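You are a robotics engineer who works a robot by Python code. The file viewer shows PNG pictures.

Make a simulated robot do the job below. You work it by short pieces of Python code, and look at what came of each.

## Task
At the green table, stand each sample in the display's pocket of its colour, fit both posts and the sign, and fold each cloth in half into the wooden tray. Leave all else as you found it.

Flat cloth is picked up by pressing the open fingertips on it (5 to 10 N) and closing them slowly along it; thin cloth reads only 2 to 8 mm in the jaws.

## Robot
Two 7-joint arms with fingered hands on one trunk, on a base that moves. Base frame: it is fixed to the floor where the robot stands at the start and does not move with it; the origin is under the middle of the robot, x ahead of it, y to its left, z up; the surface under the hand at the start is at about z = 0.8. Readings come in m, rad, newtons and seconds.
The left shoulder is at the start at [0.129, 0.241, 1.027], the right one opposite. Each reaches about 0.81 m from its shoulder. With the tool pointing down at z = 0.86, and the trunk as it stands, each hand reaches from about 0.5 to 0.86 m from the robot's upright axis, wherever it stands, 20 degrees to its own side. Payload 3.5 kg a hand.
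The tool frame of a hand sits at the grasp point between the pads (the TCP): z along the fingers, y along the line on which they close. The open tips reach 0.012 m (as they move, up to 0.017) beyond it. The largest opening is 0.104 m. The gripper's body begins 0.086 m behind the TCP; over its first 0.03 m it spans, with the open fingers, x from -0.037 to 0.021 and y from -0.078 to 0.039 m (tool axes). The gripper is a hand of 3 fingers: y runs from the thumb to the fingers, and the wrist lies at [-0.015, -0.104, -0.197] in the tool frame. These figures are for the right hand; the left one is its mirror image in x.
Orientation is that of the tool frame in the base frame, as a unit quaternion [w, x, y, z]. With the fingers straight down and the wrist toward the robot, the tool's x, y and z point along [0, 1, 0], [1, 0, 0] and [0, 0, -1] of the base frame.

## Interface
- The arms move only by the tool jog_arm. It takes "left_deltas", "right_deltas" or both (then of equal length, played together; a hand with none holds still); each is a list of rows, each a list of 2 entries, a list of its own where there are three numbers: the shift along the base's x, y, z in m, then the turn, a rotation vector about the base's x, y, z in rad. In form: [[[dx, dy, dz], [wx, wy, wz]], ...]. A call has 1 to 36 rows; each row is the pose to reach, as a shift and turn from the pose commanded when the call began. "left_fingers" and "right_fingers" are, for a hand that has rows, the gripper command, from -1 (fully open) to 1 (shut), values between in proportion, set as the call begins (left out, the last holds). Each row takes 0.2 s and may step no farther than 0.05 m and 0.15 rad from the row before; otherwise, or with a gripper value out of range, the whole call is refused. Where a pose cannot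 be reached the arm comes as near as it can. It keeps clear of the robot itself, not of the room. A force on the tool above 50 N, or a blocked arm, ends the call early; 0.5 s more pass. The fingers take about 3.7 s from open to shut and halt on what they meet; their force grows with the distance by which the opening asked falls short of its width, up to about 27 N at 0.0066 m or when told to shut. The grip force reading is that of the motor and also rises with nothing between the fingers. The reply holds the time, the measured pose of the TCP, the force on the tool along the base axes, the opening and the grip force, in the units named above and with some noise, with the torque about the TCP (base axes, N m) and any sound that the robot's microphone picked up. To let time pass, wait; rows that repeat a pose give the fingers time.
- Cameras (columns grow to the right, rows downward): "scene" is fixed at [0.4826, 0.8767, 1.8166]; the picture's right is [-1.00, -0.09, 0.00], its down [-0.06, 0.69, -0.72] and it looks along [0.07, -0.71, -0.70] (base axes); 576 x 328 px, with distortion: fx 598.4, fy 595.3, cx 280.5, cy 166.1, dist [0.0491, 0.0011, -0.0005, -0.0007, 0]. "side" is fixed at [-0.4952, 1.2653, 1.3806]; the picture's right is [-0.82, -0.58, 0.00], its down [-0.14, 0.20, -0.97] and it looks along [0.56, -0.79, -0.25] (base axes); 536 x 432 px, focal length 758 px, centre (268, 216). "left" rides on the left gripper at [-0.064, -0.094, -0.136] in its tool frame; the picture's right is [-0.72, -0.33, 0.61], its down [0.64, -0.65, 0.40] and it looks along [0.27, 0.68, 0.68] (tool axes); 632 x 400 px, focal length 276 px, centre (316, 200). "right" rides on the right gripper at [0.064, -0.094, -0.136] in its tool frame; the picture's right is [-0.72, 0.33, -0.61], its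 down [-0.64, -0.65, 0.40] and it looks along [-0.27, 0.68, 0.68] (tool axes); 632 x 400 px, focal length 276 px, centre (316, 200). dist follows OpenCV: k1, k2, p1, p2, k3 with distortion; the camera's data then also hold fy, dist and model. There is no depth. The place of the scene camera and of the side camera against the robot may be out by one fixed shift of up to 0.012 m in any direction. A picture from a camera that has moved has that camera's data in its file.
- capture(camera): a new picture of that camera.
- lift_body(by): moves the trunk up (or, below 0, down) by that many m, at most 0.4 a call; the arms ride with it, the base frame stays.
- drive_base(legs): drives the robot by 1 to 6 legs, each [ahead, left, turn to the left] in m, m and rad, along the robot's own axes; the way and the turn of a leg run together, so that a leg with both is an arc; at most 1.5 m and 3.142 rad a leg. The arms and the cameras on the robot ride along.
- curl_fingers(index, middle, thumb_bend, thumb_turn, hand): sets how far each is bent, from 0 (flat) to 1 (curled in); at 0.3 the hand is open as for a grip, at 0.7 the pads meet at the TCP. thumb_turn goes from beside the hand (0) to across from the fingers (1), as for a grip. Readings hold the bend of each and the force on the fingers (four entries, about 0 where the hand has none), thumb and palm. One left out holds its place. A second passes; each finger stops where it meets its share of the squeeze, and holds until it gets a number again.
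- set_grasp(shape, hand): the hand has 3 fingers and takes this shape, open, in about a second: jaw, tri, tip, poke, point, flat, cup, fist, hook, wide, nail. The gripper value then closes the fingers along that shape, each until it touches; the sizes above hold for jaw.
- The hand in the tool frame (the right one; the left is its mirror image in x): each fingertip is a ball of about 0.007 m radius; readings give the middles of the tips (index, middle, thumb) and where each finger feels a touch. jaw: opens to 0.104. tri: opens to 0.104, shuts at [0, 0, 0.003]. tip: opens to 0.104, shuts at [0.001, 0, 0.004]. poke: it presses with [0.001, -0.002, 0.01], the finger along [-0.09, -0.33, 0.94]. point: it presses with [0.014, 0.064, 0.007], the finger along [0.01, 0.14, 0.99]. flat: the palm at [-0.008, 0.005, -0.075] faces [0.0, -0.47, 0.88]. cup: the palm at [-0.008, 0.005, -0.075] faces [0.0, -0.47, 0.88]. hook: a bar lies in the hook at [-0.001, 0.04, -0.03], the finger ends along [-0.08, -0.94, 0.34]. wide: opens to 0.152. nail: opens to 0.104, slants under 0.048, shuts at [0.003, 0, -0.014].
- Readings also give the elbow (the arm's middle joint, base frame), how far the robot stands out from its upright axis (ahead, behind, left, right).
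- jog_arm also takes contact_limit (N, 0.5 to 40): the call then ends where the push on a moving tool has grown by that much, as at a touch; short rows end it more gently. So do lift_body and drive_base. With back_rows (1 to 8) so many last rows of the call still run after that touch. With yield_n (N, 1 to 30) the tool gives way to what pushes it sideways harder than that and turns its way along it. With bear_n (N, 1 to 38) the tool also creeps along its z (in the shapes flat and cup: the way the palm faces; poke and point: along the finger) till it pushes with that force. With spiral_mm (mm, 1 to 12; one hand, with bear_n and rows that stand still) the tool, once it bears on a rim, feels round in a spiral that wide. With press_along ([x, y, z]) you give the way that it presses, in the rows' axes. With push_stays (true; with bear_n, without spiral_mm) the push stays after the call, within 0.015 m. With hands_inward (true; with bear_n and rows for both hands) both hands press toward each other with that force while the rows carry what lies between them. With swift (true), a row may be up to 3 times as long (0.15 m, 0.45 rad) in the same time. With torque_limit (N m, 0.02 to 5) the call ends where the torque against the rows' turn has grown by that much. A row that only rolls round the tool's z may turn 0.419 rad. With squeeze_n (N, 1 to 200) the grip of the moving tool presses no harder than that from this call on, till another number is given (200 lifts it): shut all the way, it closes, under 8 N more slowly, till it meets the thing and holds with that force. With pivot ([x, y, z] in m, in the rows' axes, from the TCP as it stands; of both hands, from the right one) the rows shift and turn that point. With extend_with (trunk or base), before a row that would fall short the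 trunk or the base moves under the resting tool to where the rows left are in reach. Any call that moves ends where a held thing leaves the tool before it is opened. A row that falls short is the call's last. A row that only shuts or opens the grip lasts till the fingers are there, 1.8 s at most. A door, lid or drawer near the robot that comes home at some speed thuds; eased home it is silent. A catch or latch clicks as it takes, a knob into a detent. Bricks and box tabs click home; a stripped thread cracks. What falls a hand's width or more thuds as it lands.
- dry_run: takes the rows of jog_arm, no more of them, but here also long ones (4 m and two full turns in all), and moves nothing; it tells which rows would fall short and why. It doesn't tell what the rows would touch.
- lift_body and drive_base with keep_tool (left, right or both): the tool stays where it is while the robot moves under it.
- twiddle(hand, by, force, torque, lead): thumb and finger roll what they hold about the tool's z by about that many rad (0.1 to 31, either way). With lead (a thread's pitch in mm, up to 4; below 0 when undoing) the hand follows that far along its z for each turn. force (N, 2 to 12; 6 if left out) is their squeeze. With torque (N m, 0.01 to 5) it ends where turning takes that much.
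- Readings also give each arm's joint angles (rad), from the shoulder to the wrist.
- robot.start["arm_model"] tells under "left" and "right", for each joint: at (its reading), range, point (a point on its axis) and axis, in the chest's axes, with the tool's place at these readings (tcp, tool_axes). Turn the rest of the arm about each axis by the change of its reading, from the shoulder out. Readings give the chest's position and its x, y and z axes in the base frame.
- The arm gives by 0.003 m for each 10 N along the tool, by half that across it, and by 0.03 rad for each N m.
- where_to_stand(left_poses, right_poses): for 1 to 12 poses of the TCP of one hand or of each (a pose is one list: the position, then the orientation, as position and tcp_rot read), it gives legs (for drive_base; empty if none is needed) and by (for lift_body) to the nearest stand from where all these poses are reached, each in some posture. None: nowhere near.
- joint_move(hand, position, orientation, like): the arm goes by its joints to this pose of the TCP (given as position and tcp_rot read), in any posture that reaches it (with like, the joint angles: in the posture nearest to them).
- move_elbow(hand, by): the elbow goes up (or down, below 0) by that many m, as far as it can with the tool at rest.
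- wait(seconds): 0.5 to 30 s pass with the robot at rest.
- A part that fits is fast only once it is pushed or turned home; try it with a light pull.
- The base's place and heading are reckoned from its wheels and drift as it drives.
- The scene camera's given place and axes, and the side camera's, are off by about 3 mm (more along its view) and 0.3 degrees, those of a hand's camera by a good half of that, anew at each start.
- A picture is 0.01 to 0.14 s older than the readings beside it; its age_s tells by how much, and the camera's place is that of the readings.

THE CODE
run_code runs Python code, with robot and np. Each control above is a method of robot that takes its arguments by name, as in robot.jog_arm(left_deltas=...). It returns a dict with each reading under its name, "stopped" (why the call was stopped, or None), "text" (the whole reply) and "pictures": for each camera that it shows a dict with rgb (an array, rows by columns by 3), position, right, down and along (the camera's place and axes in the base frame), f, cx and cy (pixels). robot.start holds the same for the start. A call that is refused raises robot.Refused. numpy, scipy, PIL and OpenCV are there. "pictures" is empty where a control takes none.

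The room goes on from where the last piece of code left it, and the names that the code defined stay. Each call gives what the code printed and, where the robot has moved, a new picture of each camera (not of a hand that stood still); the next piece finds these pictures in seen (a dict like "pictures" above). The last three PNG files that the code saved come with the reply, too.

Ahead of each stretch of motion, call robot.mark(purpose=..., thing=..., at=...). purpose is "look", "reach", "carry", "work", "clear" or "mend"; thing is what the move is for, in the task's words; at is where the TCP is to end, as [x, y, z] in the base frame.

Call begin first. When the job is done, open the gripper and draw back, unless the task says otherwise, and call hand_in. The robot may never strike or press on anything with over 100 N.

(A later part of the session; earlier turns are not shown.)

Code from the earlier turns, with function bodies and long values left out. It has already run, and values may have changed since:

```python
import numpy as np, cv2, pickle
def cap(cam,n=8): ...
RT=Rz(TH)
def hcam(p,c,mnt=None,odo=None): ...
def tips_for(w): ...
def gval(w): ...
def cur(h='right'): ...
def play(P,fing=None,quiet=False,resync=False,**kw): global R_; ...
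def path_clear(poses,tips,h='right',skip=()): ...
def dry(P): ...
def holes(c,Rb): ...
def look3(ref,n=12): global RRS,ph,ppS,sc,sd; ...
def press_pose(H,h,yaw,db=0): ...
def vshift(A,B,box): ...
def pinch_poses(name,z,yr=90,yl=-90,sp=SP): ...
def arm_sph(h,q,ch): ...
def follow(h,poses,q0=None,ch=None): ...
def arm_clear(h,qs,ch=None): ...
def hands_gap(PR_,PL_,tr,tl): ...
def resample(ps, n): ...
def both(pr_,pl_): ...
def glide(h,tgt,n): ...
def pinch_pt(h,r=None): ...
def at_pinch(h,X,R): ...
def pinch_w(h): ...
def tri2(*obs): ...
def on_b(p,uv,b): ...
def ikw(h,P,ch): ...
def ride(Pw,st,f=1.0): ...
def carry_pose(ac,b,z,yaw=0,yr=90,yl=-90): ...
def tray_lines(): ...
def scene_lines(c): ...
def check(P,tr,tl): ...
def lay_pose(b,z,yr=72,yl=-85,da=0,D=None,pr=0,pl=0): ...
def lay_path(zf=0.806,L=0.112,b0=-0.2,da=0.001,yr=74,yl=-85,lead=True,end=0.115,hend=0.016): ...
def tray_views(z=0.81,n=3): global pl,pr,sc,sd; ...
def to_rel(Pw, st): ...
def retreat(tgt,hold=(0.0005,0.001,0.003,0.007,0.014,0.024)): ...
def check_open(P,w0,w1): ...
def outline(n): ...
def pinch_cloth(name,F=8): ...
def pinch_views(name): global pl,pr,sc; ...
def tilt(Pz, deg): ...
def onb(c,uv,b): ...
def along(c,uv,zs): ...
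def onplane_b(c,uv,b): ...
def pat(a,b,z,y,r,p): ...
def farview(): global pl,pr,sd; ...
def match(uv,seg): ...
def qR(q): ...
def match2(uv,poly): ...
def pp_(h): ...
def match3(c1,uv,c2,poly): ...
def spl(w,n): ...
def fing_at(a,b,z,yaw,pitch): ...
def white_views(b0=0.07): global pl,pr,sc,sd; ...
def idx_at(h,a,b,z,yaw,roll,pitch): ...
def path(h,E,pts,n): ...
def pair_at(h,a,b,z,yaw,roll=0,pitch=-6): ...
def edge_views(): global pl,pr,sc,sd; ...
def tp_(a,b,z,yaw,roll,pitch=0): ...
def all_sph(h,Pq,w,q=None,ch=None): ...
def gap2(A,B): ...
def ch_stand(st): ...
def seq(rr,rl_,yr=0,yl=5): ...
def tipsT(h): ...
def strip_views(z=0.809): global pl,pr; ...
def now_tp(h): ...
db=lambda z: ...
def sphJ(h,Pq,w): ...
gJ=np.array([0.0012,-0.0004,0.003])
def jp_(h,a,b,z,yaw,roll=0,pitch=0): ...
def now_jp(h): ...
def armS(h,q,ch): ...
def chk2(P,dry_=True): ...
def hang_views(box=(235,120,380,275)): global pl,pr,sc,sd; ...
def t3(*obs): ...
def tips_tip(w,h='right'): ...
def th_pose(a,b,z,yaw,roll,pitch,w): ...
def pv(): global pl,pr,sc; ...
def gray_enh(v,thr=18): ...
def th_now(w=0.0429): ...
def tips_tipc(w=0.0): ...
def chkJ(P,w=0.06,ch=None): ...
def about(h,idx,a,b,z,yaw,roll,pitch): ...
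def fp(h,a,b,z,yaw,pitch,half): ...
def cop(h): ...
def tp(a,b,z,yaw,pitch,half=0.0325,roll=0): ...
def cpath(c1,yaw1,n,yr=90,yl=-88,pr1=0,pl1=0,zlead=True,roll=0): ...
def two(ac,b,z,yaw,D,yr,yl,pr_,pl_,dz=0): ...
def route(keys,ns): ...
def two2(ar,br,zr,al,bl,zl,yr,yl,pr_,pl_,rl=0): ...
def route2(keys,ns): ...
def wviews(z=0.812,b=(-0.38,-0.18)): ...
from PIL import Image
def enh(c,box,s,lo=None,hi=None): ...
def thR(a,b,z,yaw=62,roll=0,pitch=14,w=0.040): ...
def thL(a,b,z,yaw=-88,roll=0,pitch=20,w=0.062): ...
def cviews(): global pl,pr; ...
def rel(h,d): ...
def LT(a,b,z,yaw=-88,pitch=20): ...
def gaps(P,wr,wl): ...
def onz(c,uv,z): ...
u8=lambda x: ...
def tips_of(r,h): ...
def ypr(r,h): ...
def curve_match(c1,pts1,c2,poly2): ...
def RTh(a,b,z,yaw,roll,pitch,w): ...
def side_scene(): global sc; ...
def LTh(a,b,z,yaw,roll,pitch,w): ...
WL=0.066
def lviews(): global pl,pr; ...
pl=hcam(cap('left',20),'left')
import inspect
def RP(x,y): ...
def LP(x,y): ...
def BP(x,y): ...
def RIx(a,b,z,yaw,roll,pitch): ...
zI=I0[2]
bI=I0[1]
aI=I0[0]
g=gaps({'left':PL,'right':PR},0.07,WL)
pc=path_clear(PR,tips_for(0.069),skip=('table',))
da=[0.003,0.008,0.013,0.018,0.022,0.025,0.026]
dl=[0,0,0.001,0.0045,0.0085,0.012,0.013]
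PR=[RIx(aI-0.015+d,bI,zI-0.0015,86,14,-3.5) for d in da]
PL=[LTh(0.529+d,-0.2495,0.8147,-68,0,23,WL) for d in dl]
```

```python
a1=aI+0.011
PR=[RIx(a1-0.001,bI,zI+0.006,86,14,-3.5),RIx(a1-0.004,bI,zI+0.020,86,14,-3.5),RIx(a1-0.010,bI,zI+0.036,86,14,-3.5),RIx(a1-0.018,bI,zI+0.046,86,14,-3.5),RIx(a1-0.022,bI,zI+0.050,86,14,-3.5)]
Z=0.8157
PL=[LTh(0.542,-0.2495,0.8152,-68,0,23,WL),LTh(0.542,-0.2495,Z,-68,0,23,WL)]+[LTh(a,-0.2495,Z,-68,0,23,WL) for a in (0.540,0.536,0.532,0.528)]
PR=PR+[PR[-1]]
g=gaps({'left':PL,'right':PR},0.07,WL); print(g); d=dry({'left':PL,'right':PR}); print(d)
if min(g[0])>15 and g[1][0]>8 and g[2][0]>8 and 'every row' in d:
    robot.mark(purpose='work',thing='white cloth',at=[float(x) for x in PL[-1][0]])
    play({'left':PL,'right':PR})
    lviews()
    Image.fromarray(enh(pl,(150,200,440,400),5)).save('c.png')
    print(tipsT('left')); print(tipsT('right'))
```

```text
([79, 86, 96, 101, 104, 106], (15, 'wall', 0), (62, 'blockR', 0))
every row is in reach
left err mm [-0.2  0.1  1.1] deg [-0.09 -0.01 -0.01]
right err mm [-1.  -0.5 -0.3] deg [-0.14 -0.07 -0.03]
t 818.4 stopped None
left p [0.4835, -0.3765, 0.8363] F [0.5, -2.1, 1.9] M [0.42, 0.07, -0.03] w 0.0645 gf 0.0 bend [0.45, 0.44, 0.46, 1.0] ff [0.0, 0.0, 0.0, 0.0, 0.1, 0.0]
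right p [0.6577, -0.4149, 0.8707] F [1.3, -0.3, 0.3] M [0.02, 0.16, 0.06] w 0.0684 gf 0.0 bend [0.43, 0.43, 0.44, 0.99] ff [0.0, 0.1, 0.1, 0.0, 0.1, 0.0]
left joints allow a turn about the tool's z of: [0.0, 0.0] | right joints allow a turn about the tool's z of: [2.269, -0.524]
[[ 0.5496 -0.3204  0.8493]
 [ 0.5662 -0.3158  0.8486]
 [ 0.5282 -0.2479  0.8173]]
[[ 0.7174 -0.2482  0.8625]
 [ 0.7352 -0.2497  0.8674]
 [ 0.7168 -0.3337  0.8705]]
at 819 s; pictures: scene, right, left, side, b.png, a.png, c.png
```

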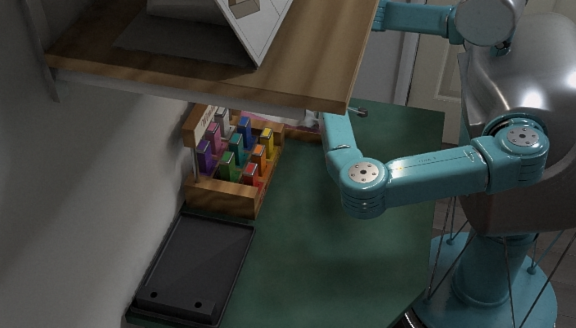

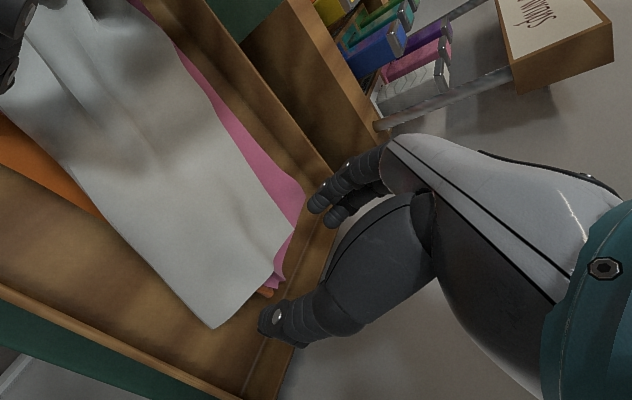

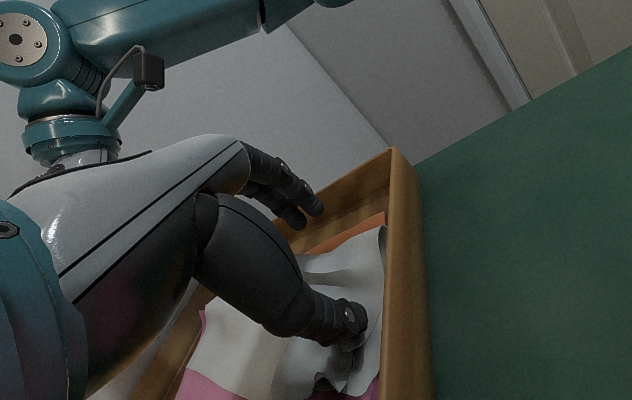

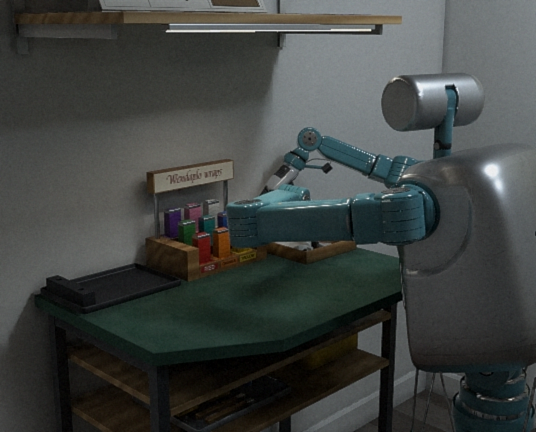

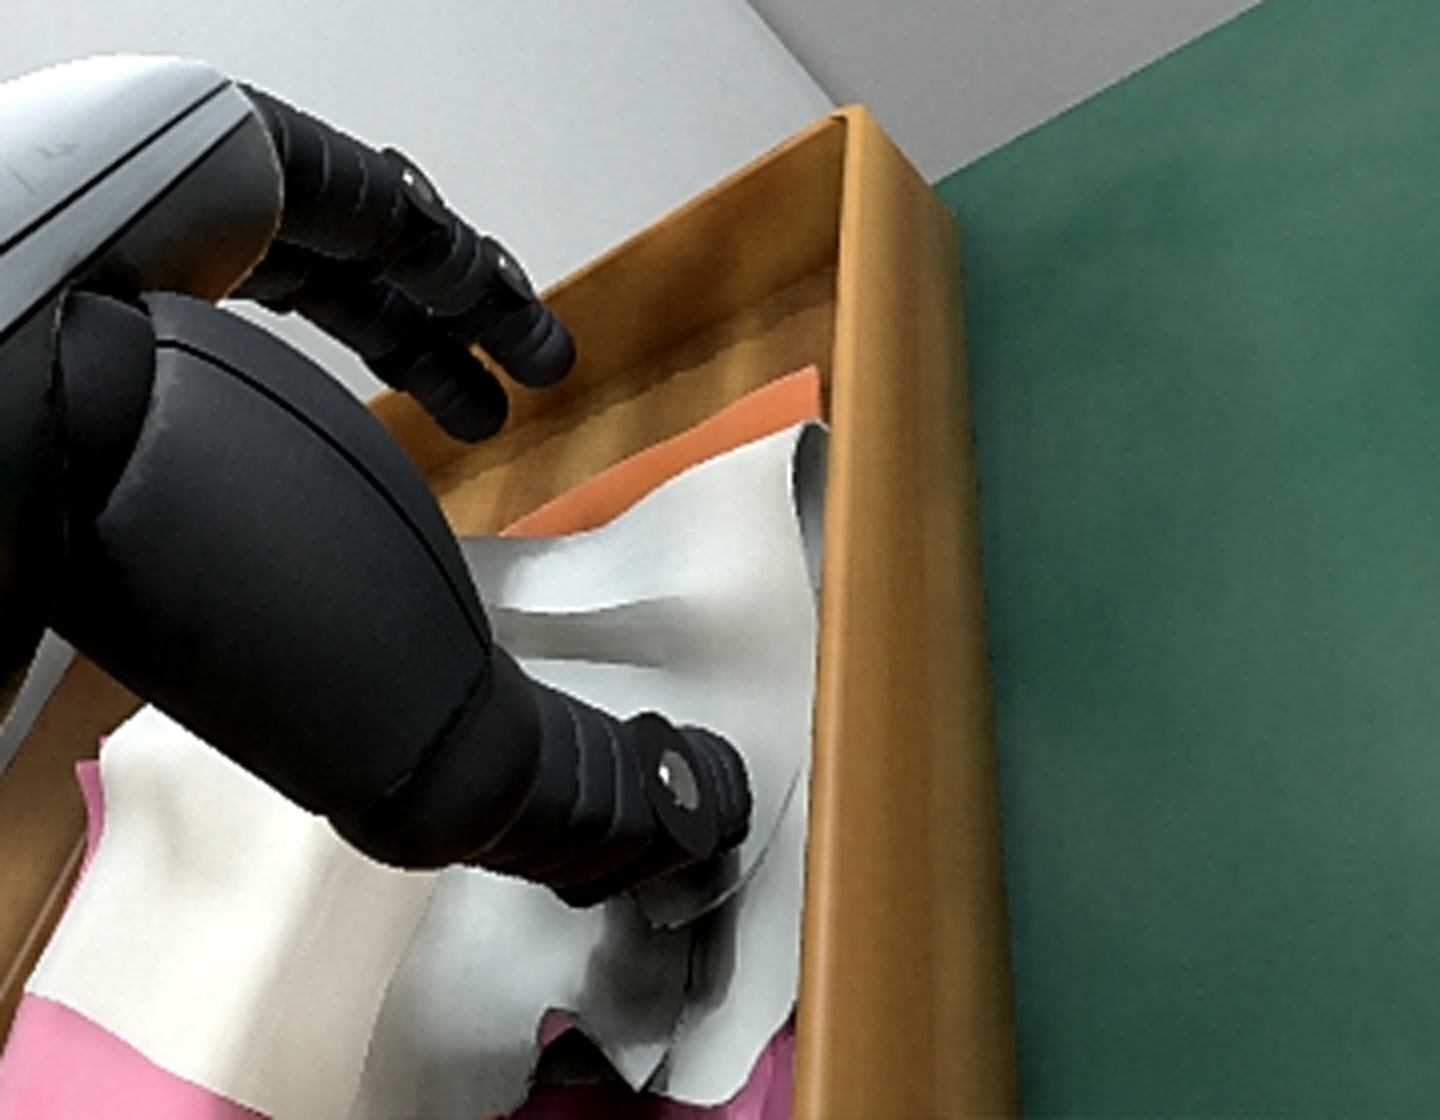

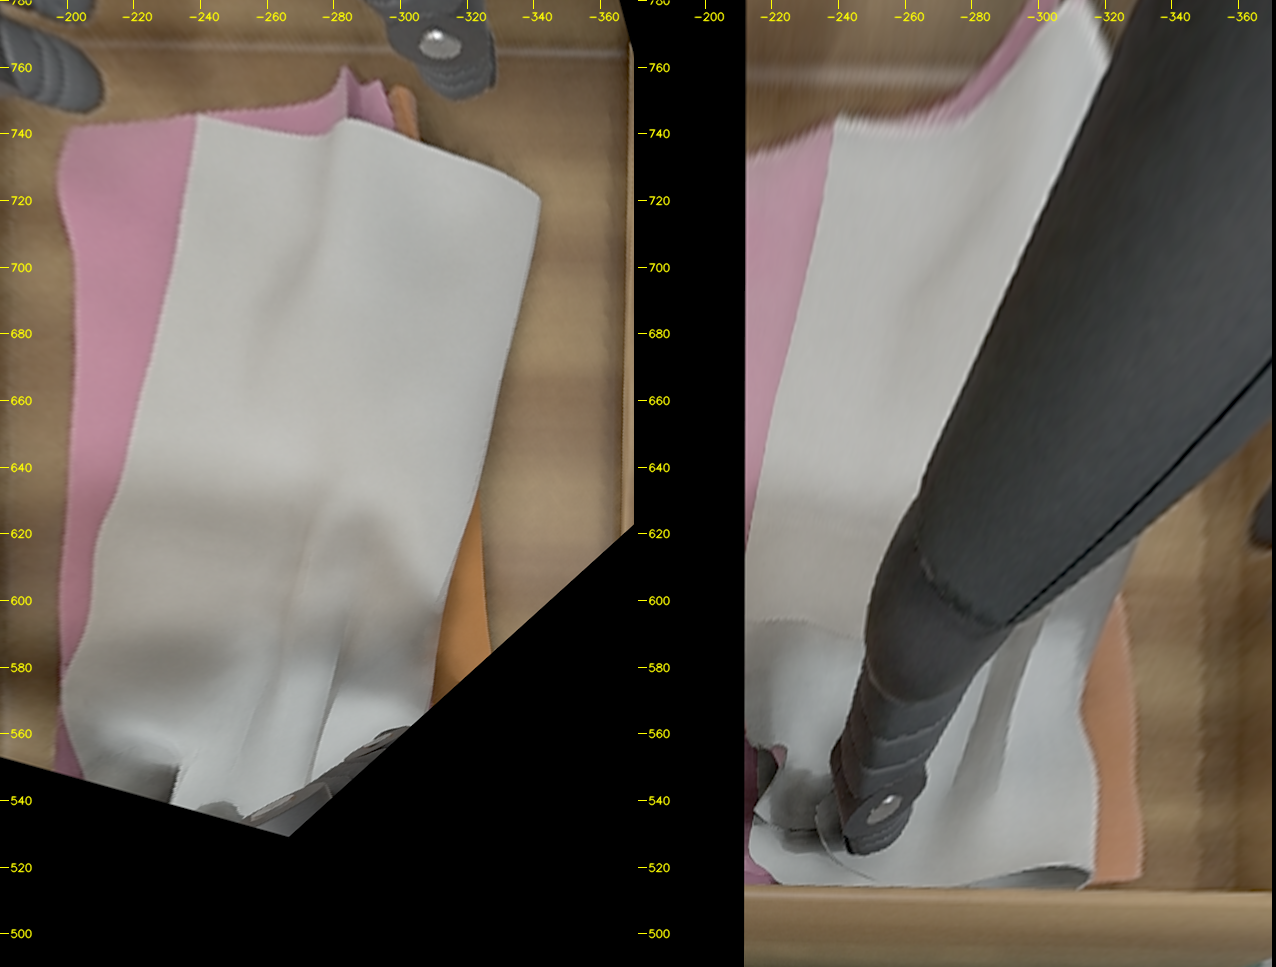

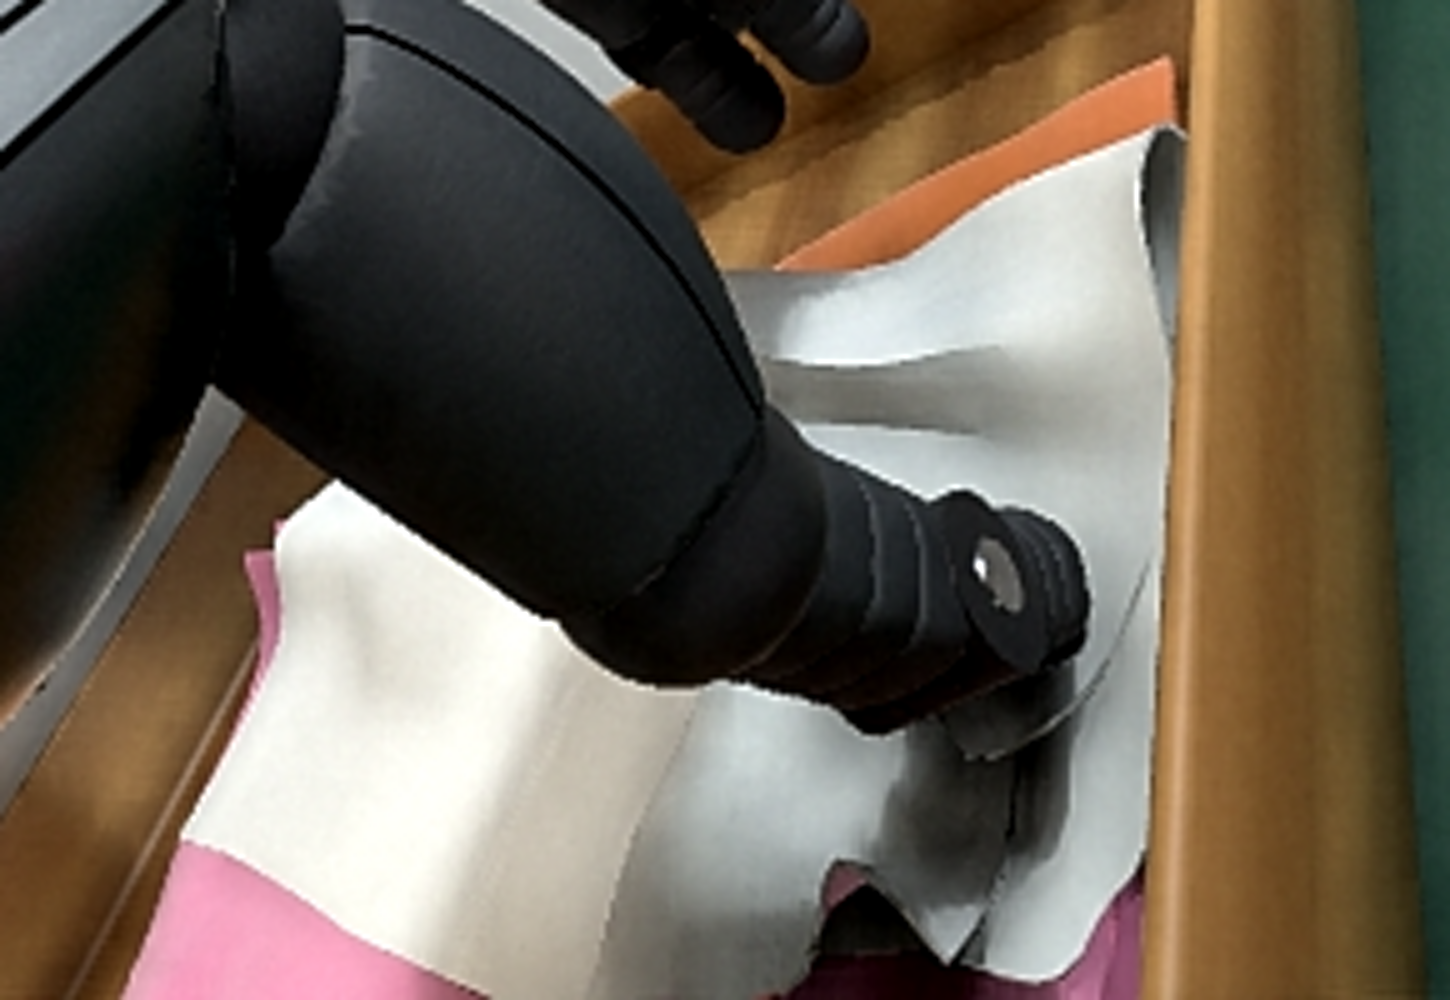

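```python
PL=[LTh(0.5285,-0.2495,0.822,-68,0,23,WL),LTh(0.532,-0.248,0.836,-69,0,23,WL),LTh(0.545,-0.242,0.850,-71,0,22,WL),LTh(0.563,-0.234,0.857,-73,0,20,WL),LTh(0.576,-0.229,0.858,-74,0,18,WL),LTh(0.580,-0.228,0.858,-74,0,17,WL)]
PR=[cur('right')]*len(PL)
g=gaps({'left':PL,'right':PR},0.07,WL); print(g); d=dry({'left':PL}); print(d)
pc=path_clear(PL,tips_for(WL)*[-1,1,1],'left',skip=('table',)); print(pc)
if min(g[0])>15 and g[1][0]>8 and g[2][0]>8 and 'every row' in d and pc[0][0]>5:
    robot.mark(purpose='look',thing='white cloth',at=[float(x) for x in PL[-1][0]])
    play({'left':PL})
    lviews()
    pl=hcam(cap('left',25),'left')
    Image.fromarray(enh(pl,(300,230,500,400),7)).save('c.png')
    print(tipsT('left')); print((pl['position']@RT).round(3))
```

```text
([101, 91, 80, 69, 57, 53], (36, 'wall', 0), (70, 'trayL', 0))
every row is in reach
((17.8, 'trayF', 'thumb1'), 0)
left err mm [-0.6  0.3  0.5] deg [-0.28 -0.06 -0.16]
t 820.2 stopped None
left p [0.5346, -0.3665, 0.8742] F [0.0, -2.1, 0.7] M [0.31, 0.03, -0.03] w 0.0645 gf 0.0 bend [0.45, 0.44, 0.46, 0.99] ff [0.1, 0.0, 0.0, 0.1, 0.0, 0.1]
left joints allow a turn about the tool's z of: [1.047, -0.349]
[[ 0.5944 -0.3035  0.8833]
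 [ 0.6114 -0.3006  0.8823]
 [ 0.5797 -0.2275  0.859 ]]
[ 0.493 -0.155  0.976]
at 820 s; pictures: scene, left, side, b.png, a.png, c.png
```

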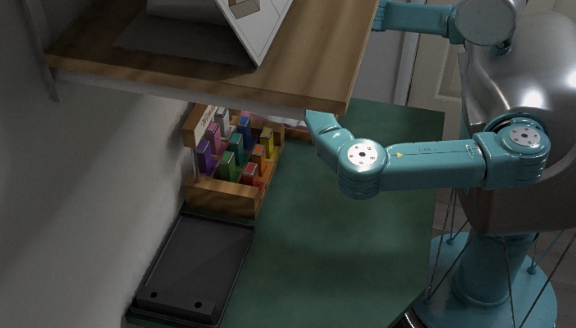

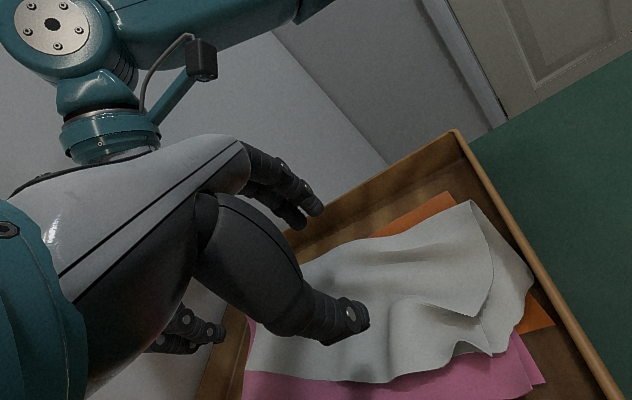

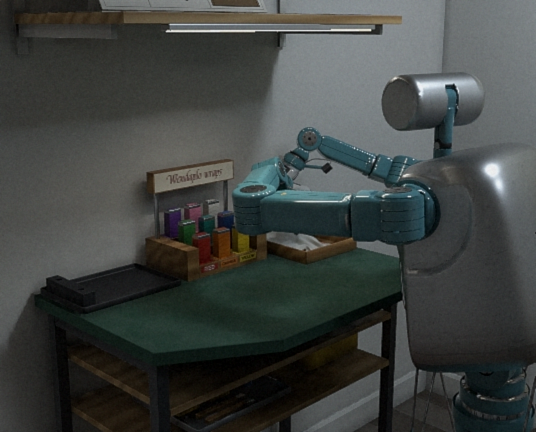

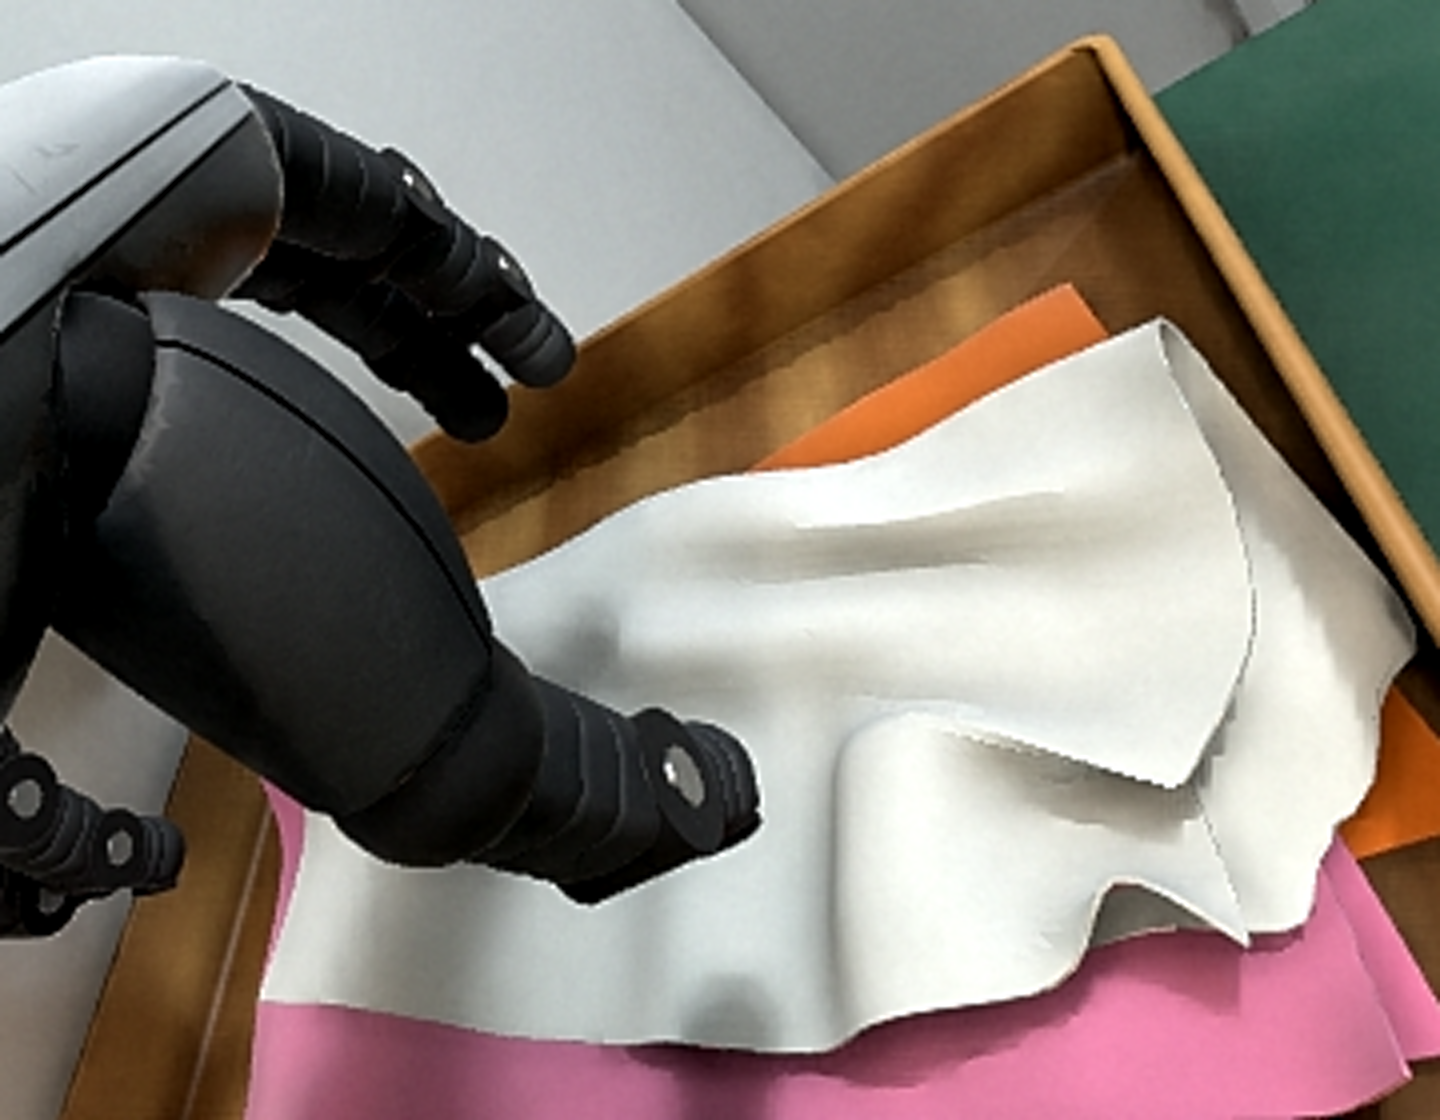

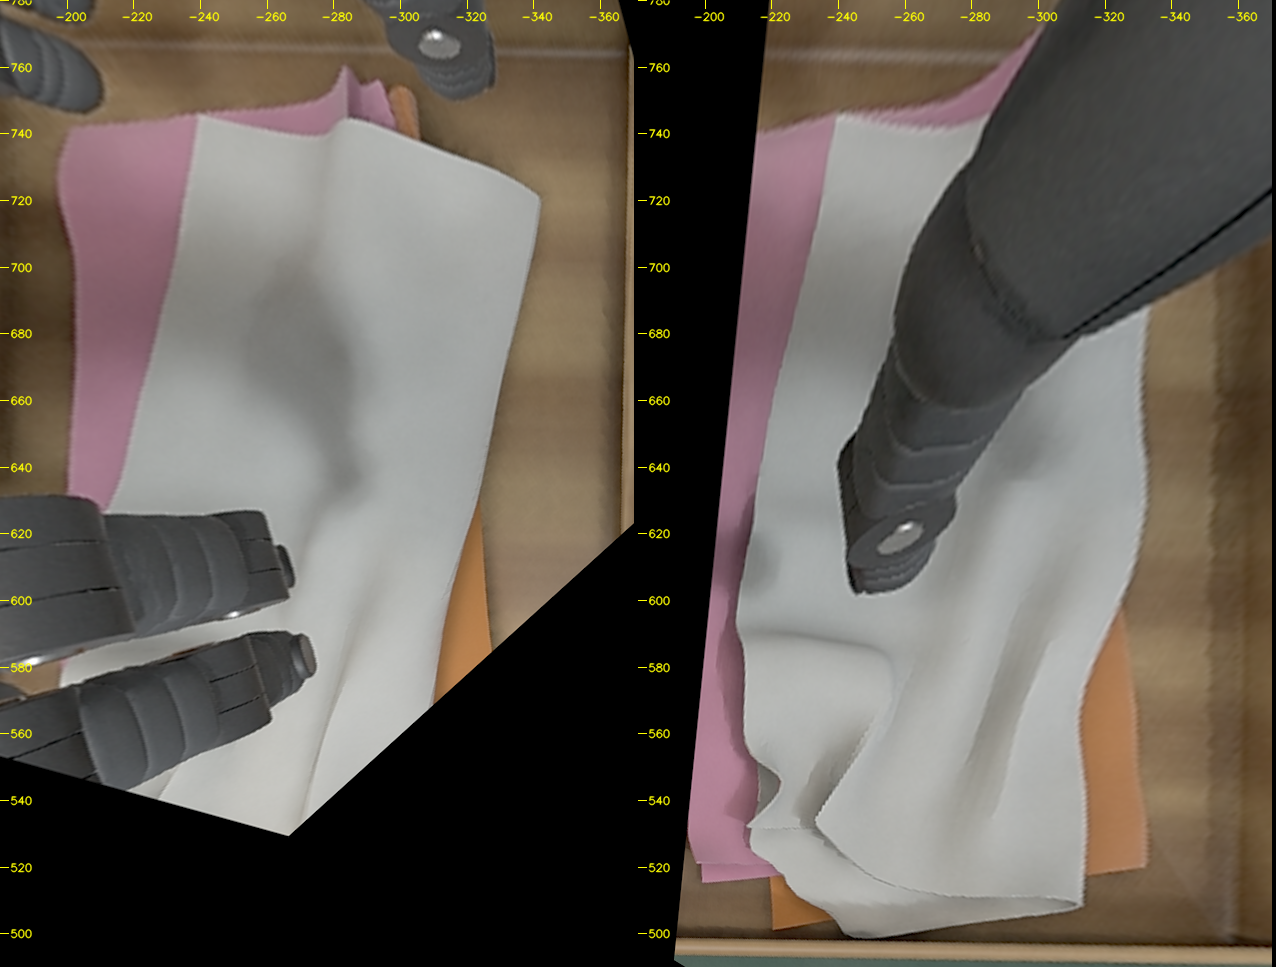

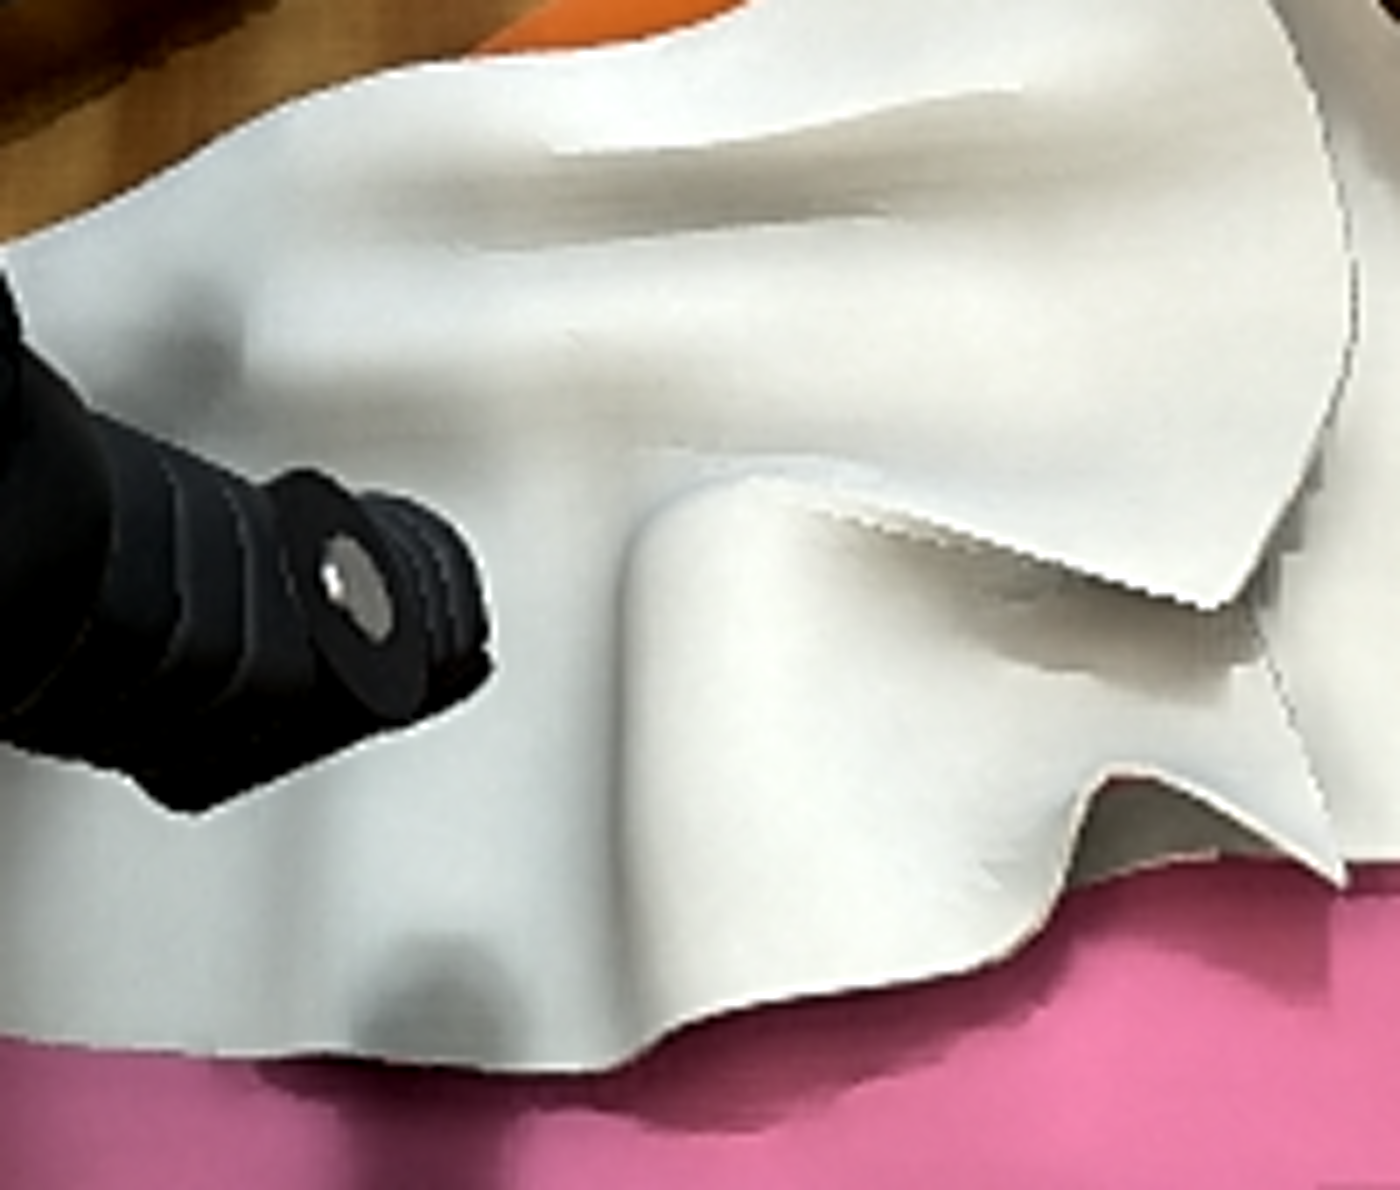

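```python
pl_prev=pl
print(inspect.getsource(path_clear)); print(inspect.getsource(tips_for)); print(gJ)
for yaw in (-10,-20,-30,-40):
  for roll in (0,):
    for pitch in (0,-8,8):
        A=jp_('left',0.543,-0.218,0.8185,yaw,roll,pitch); B=jp_('left',0.524,-0.229,0.820,yaw,roll,pitch); H=jp_('left',0.543,-0.218,0.85,yaw,roll,pitch)
        P=glide('left',H,8)+[A,B]
        q=follow('left',P)
        print(yaw,roll,pitch,'ik',round(max(e for _,e in q),4),q[-1][0].round(2),path_clear([A,B],tips_for(0.022)*[-1,1,1],'left',skip=('table',)),arm_clear('left',q))
```

```text
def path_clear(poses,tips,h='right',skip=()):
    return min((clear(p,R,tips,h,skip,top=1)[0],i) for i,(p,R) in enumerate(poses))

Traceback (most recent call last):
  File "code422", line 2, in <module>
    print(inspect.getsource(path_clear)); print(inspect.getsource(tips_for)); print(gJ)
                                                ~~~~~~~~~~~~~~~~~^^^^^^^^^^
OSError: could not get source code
at 820 s; pictures: none, as the robot has not moved
```

```python
print(gJ, np.round(tips_for(0.022),4))
for yaw in (-10,-20,-30,-40):
  for roll in (0,):
    for pitch in (0,-8,8):
        A=jp_('left',0.543,-0.218,0.8185,yaw,roll,pitch); B=jp_('left',0.524,-0.229,0.820,yaw,roll,pitch); H=jp_('left',0.543,-0.218,0.85,yaw,roll,pitch)
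        P=glide('left',H,8)+[A,B]
        q=follow('left',P)
        print(yaw,roll,pitch,'ik',round(max(e for _,e in q),4),q[-1][0].round(2),path_clear([A,B],tips_for(0.022)*[-1,1,1],'left',skip=('table',)),arm_clear('left',q))
print([j['range'] for j in robot.start['arm_model']['left']['joints']] if 'joints' in robot.start['arm_model']['left'] else robot.start['arm_model']['left'].keys())
```

```text
[ 0.0012 -0.0004  0.003 ] [[ 0.006   0.018   0.004 ]
 [-0.011   0.018   0.005 ]
 [ 0.     -0.0185  0.004 ]]
-10 0 0 ik 0.0 [ 2.08  0.14 -1.8   1.88  1.04 -1.26  1.57] ((-8.7, 'trayF', 'thumb1'), 1) (81, 'blockR', 0)
-10 0 -8 ik 0.0001 [ 2.15  0.1  -1.84  1.76  1.28 -1.18  1.43] ((-5.9, 'trayF', 'thumb2'), 1) (81, 'blockR', 0)
-10 0 8 ik 0.0 [ 1.98  0.18 -1.75  1.99  0.8  -1.38  1.64] ((-11.6, 'trayF', 'thumb1'), 1) (80, 'blockR', 0)
-20 0 0 ik 0.0001 [ 2.09  0.19 -1.81  1.9   1.05 -1.13  1.39] ((-8.7, 'trayF', 'thumb1'), 1) (81, 'blockR', 0)
-20 0 -8 ik 0.0001 [ 2.15  0.14 -1.85  1.76  1.3  -1.08  1.25] ((-5.2, 'trayF', 'thumb2'), 1) (81, 'blockR', 0)
-20 0 8 ik 0.0001 [ 1.98  0.25 -1.75  2.01  0.8  -1.22  1.48] ((-11.4, 'trayF', 'thumb1'), 1) (80, 'blockR', 0)
-30 0 0 ik 0.0001 [ 2.09  0.24 -1.82  1.89  1.09 -1.    1.19] ((-8.0, 'trayF', 'thumb1'), 1) (81, 'blockR', 0)
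-30 0 -8 ik 0.0001 [ 2.14  0.17 -1.84  1.75  1.35 -1.    1.03] ((-4.0, 'trayF', 'thumb1'), 1) (81, 'blockR', 0)
-30 0 8 ik 0.0001 [ 1.98  0.31 -1.76  2.01  0.83 -1.05  1.29] ((-9.6, 'trayF', 'thumb1'), 1) (80, 'blockR', 0)
-40 0 0 ik 0.0 [ 2.07  0.28 -1.81  1.87  1.17 -0.9   0.94] ((-5.5, 'trayF', 'thumb1'), 1) (80, 'blockR', 0)
-40 0 -8 ik 0.0001 [ 2.11  0.19 -1.82  1.73  1.41 -0.95  0.79] ((-2.4, 'trayF', 'thumb1'), 1) (81, 'blockR', 0)
-40 0 8 ik 0.0001 [ 1.97  0.36 -1.76  1.98  0.92 -0.89  1.06] ((-8.7, 'trayF', 'thumb1'), 1) (80, 'blockR', 0)
dict_keys(['at', 'range', 'point', 'axis', 'slides', 'tcp', 'tool_axes'])
at 820 s; pictures: none, as the robot has not moved
```

```python
PL=[LTh(0.575,-0.227,0.855,-74,0,18,WL),LTh(0.563,-0.225,0.847,-75,0,20,WL),LTh(0.550,-0.223,0.838,-76,0,22,WL),LTh(0.544,-0.2225,0.830,-76,0,23,WL),LTh(0.5415,-0.2225,0.823,-76,0,23,WL),LTh(0.540,-0.2225,0.8185,-76,0,23,WL),LTh(0.5395,-0.2225,0.8158,-76,0,23,WL)]
PR=[RIx(0.716,-0.248,0.858,86,14,-3.5),RIx(0.711,-0.248,0.845,86,14,-3.5),RIx(0.707,-0.248,0.831,86,14,-3.5),RIx(0.705,-0.248,0.821,86,14,-3.5),RIx(0.705,-0.248,0.816,86,14,-3.5),RIx(0.705,-0.248,0.8137,86,14,-3.5),RIx(0.705,-0.248,0.8137,86,14,-3.5)]
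g=gaps({'left':PL,'right':PR},0.07,WL); print(g); d=dry({'left':PL,'right':PR}); print(d)
pc=path_clear(PL,tips_for(WL)*[-1,1,1],'left',skip=('table',)); print(pc, path_clear(PR,tips_for(0.069),skip=('table',)))
if min(g[0])>15 and g[1][0]>8 and g[2][0]>8 and 'every row' in d and pc[0][0]>5:
    robot.mark(purpose='reach',thing='white cloth',at=[float(x) for x in PL[-1][0]])
    play({'left':PL,'right':PR})
    lviews()
    Image.fromarray(enh(pl,(240,220,440,400),7)).save('c.png')
    print(tipsT('left')); print(tipsT('right'))
```

```text
([55, 62, 71, 74, 77, 79, 80], (39, 'wall', 0), (54, 'blockR', 6))
every row is in reach
((25.3, 'trayL', 'thumb1'), 6) ((22.6, 'trayR', 'thumb1'), 5)
left err mm [-0.6  0.6  0.6] deg [-0.1   0.12 -0.01]
right err mm [-0.8 -0.1  0.5] deg [-0.04 -0.2  -0.01]
t 822.1 stopped None
left p [0.4942, -0.3521, 0.8359] F [0.4, -1.4, 2.8] M [0.44, 0.05, -0.05] w 0.0642 gf 0.0 bend [0.45, 0.44, 0.46, 0.99] ff [0.1, 0.0, 0.1, 0.0, 0.1, 0.0]
right p [0.6443, -0.4124, 0.8214] F [1.8, 0.0, 2.9] M [-0.01, 0.19, 0.05] w 0.0684 gf 0.0 bend [0.43, 0.43, 0.44, 0.99] ff [0.1, 0.1, 0.1, 0.0, 0.1, 0.0]
left joints allow a turn about the tool's z of: [2.443, 0.0] | right joints allow a turn about the tool's z of: [2.094, -0.698]
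[[ 0.5506 -0.2953  0.849 ]
 [ 0.5677 -0.2931  0.8481]
 [ 0.539  -0.2216  0.8169]]
[[ 0.7038 -0.248   0.8133]
 [ 0.7216 -0.2495  0.8182]
 [ 0.7032 -0.3335  0.8211]]
at 822 s; pictures: scene, right, left, side, b.png, a.png, c.png
```

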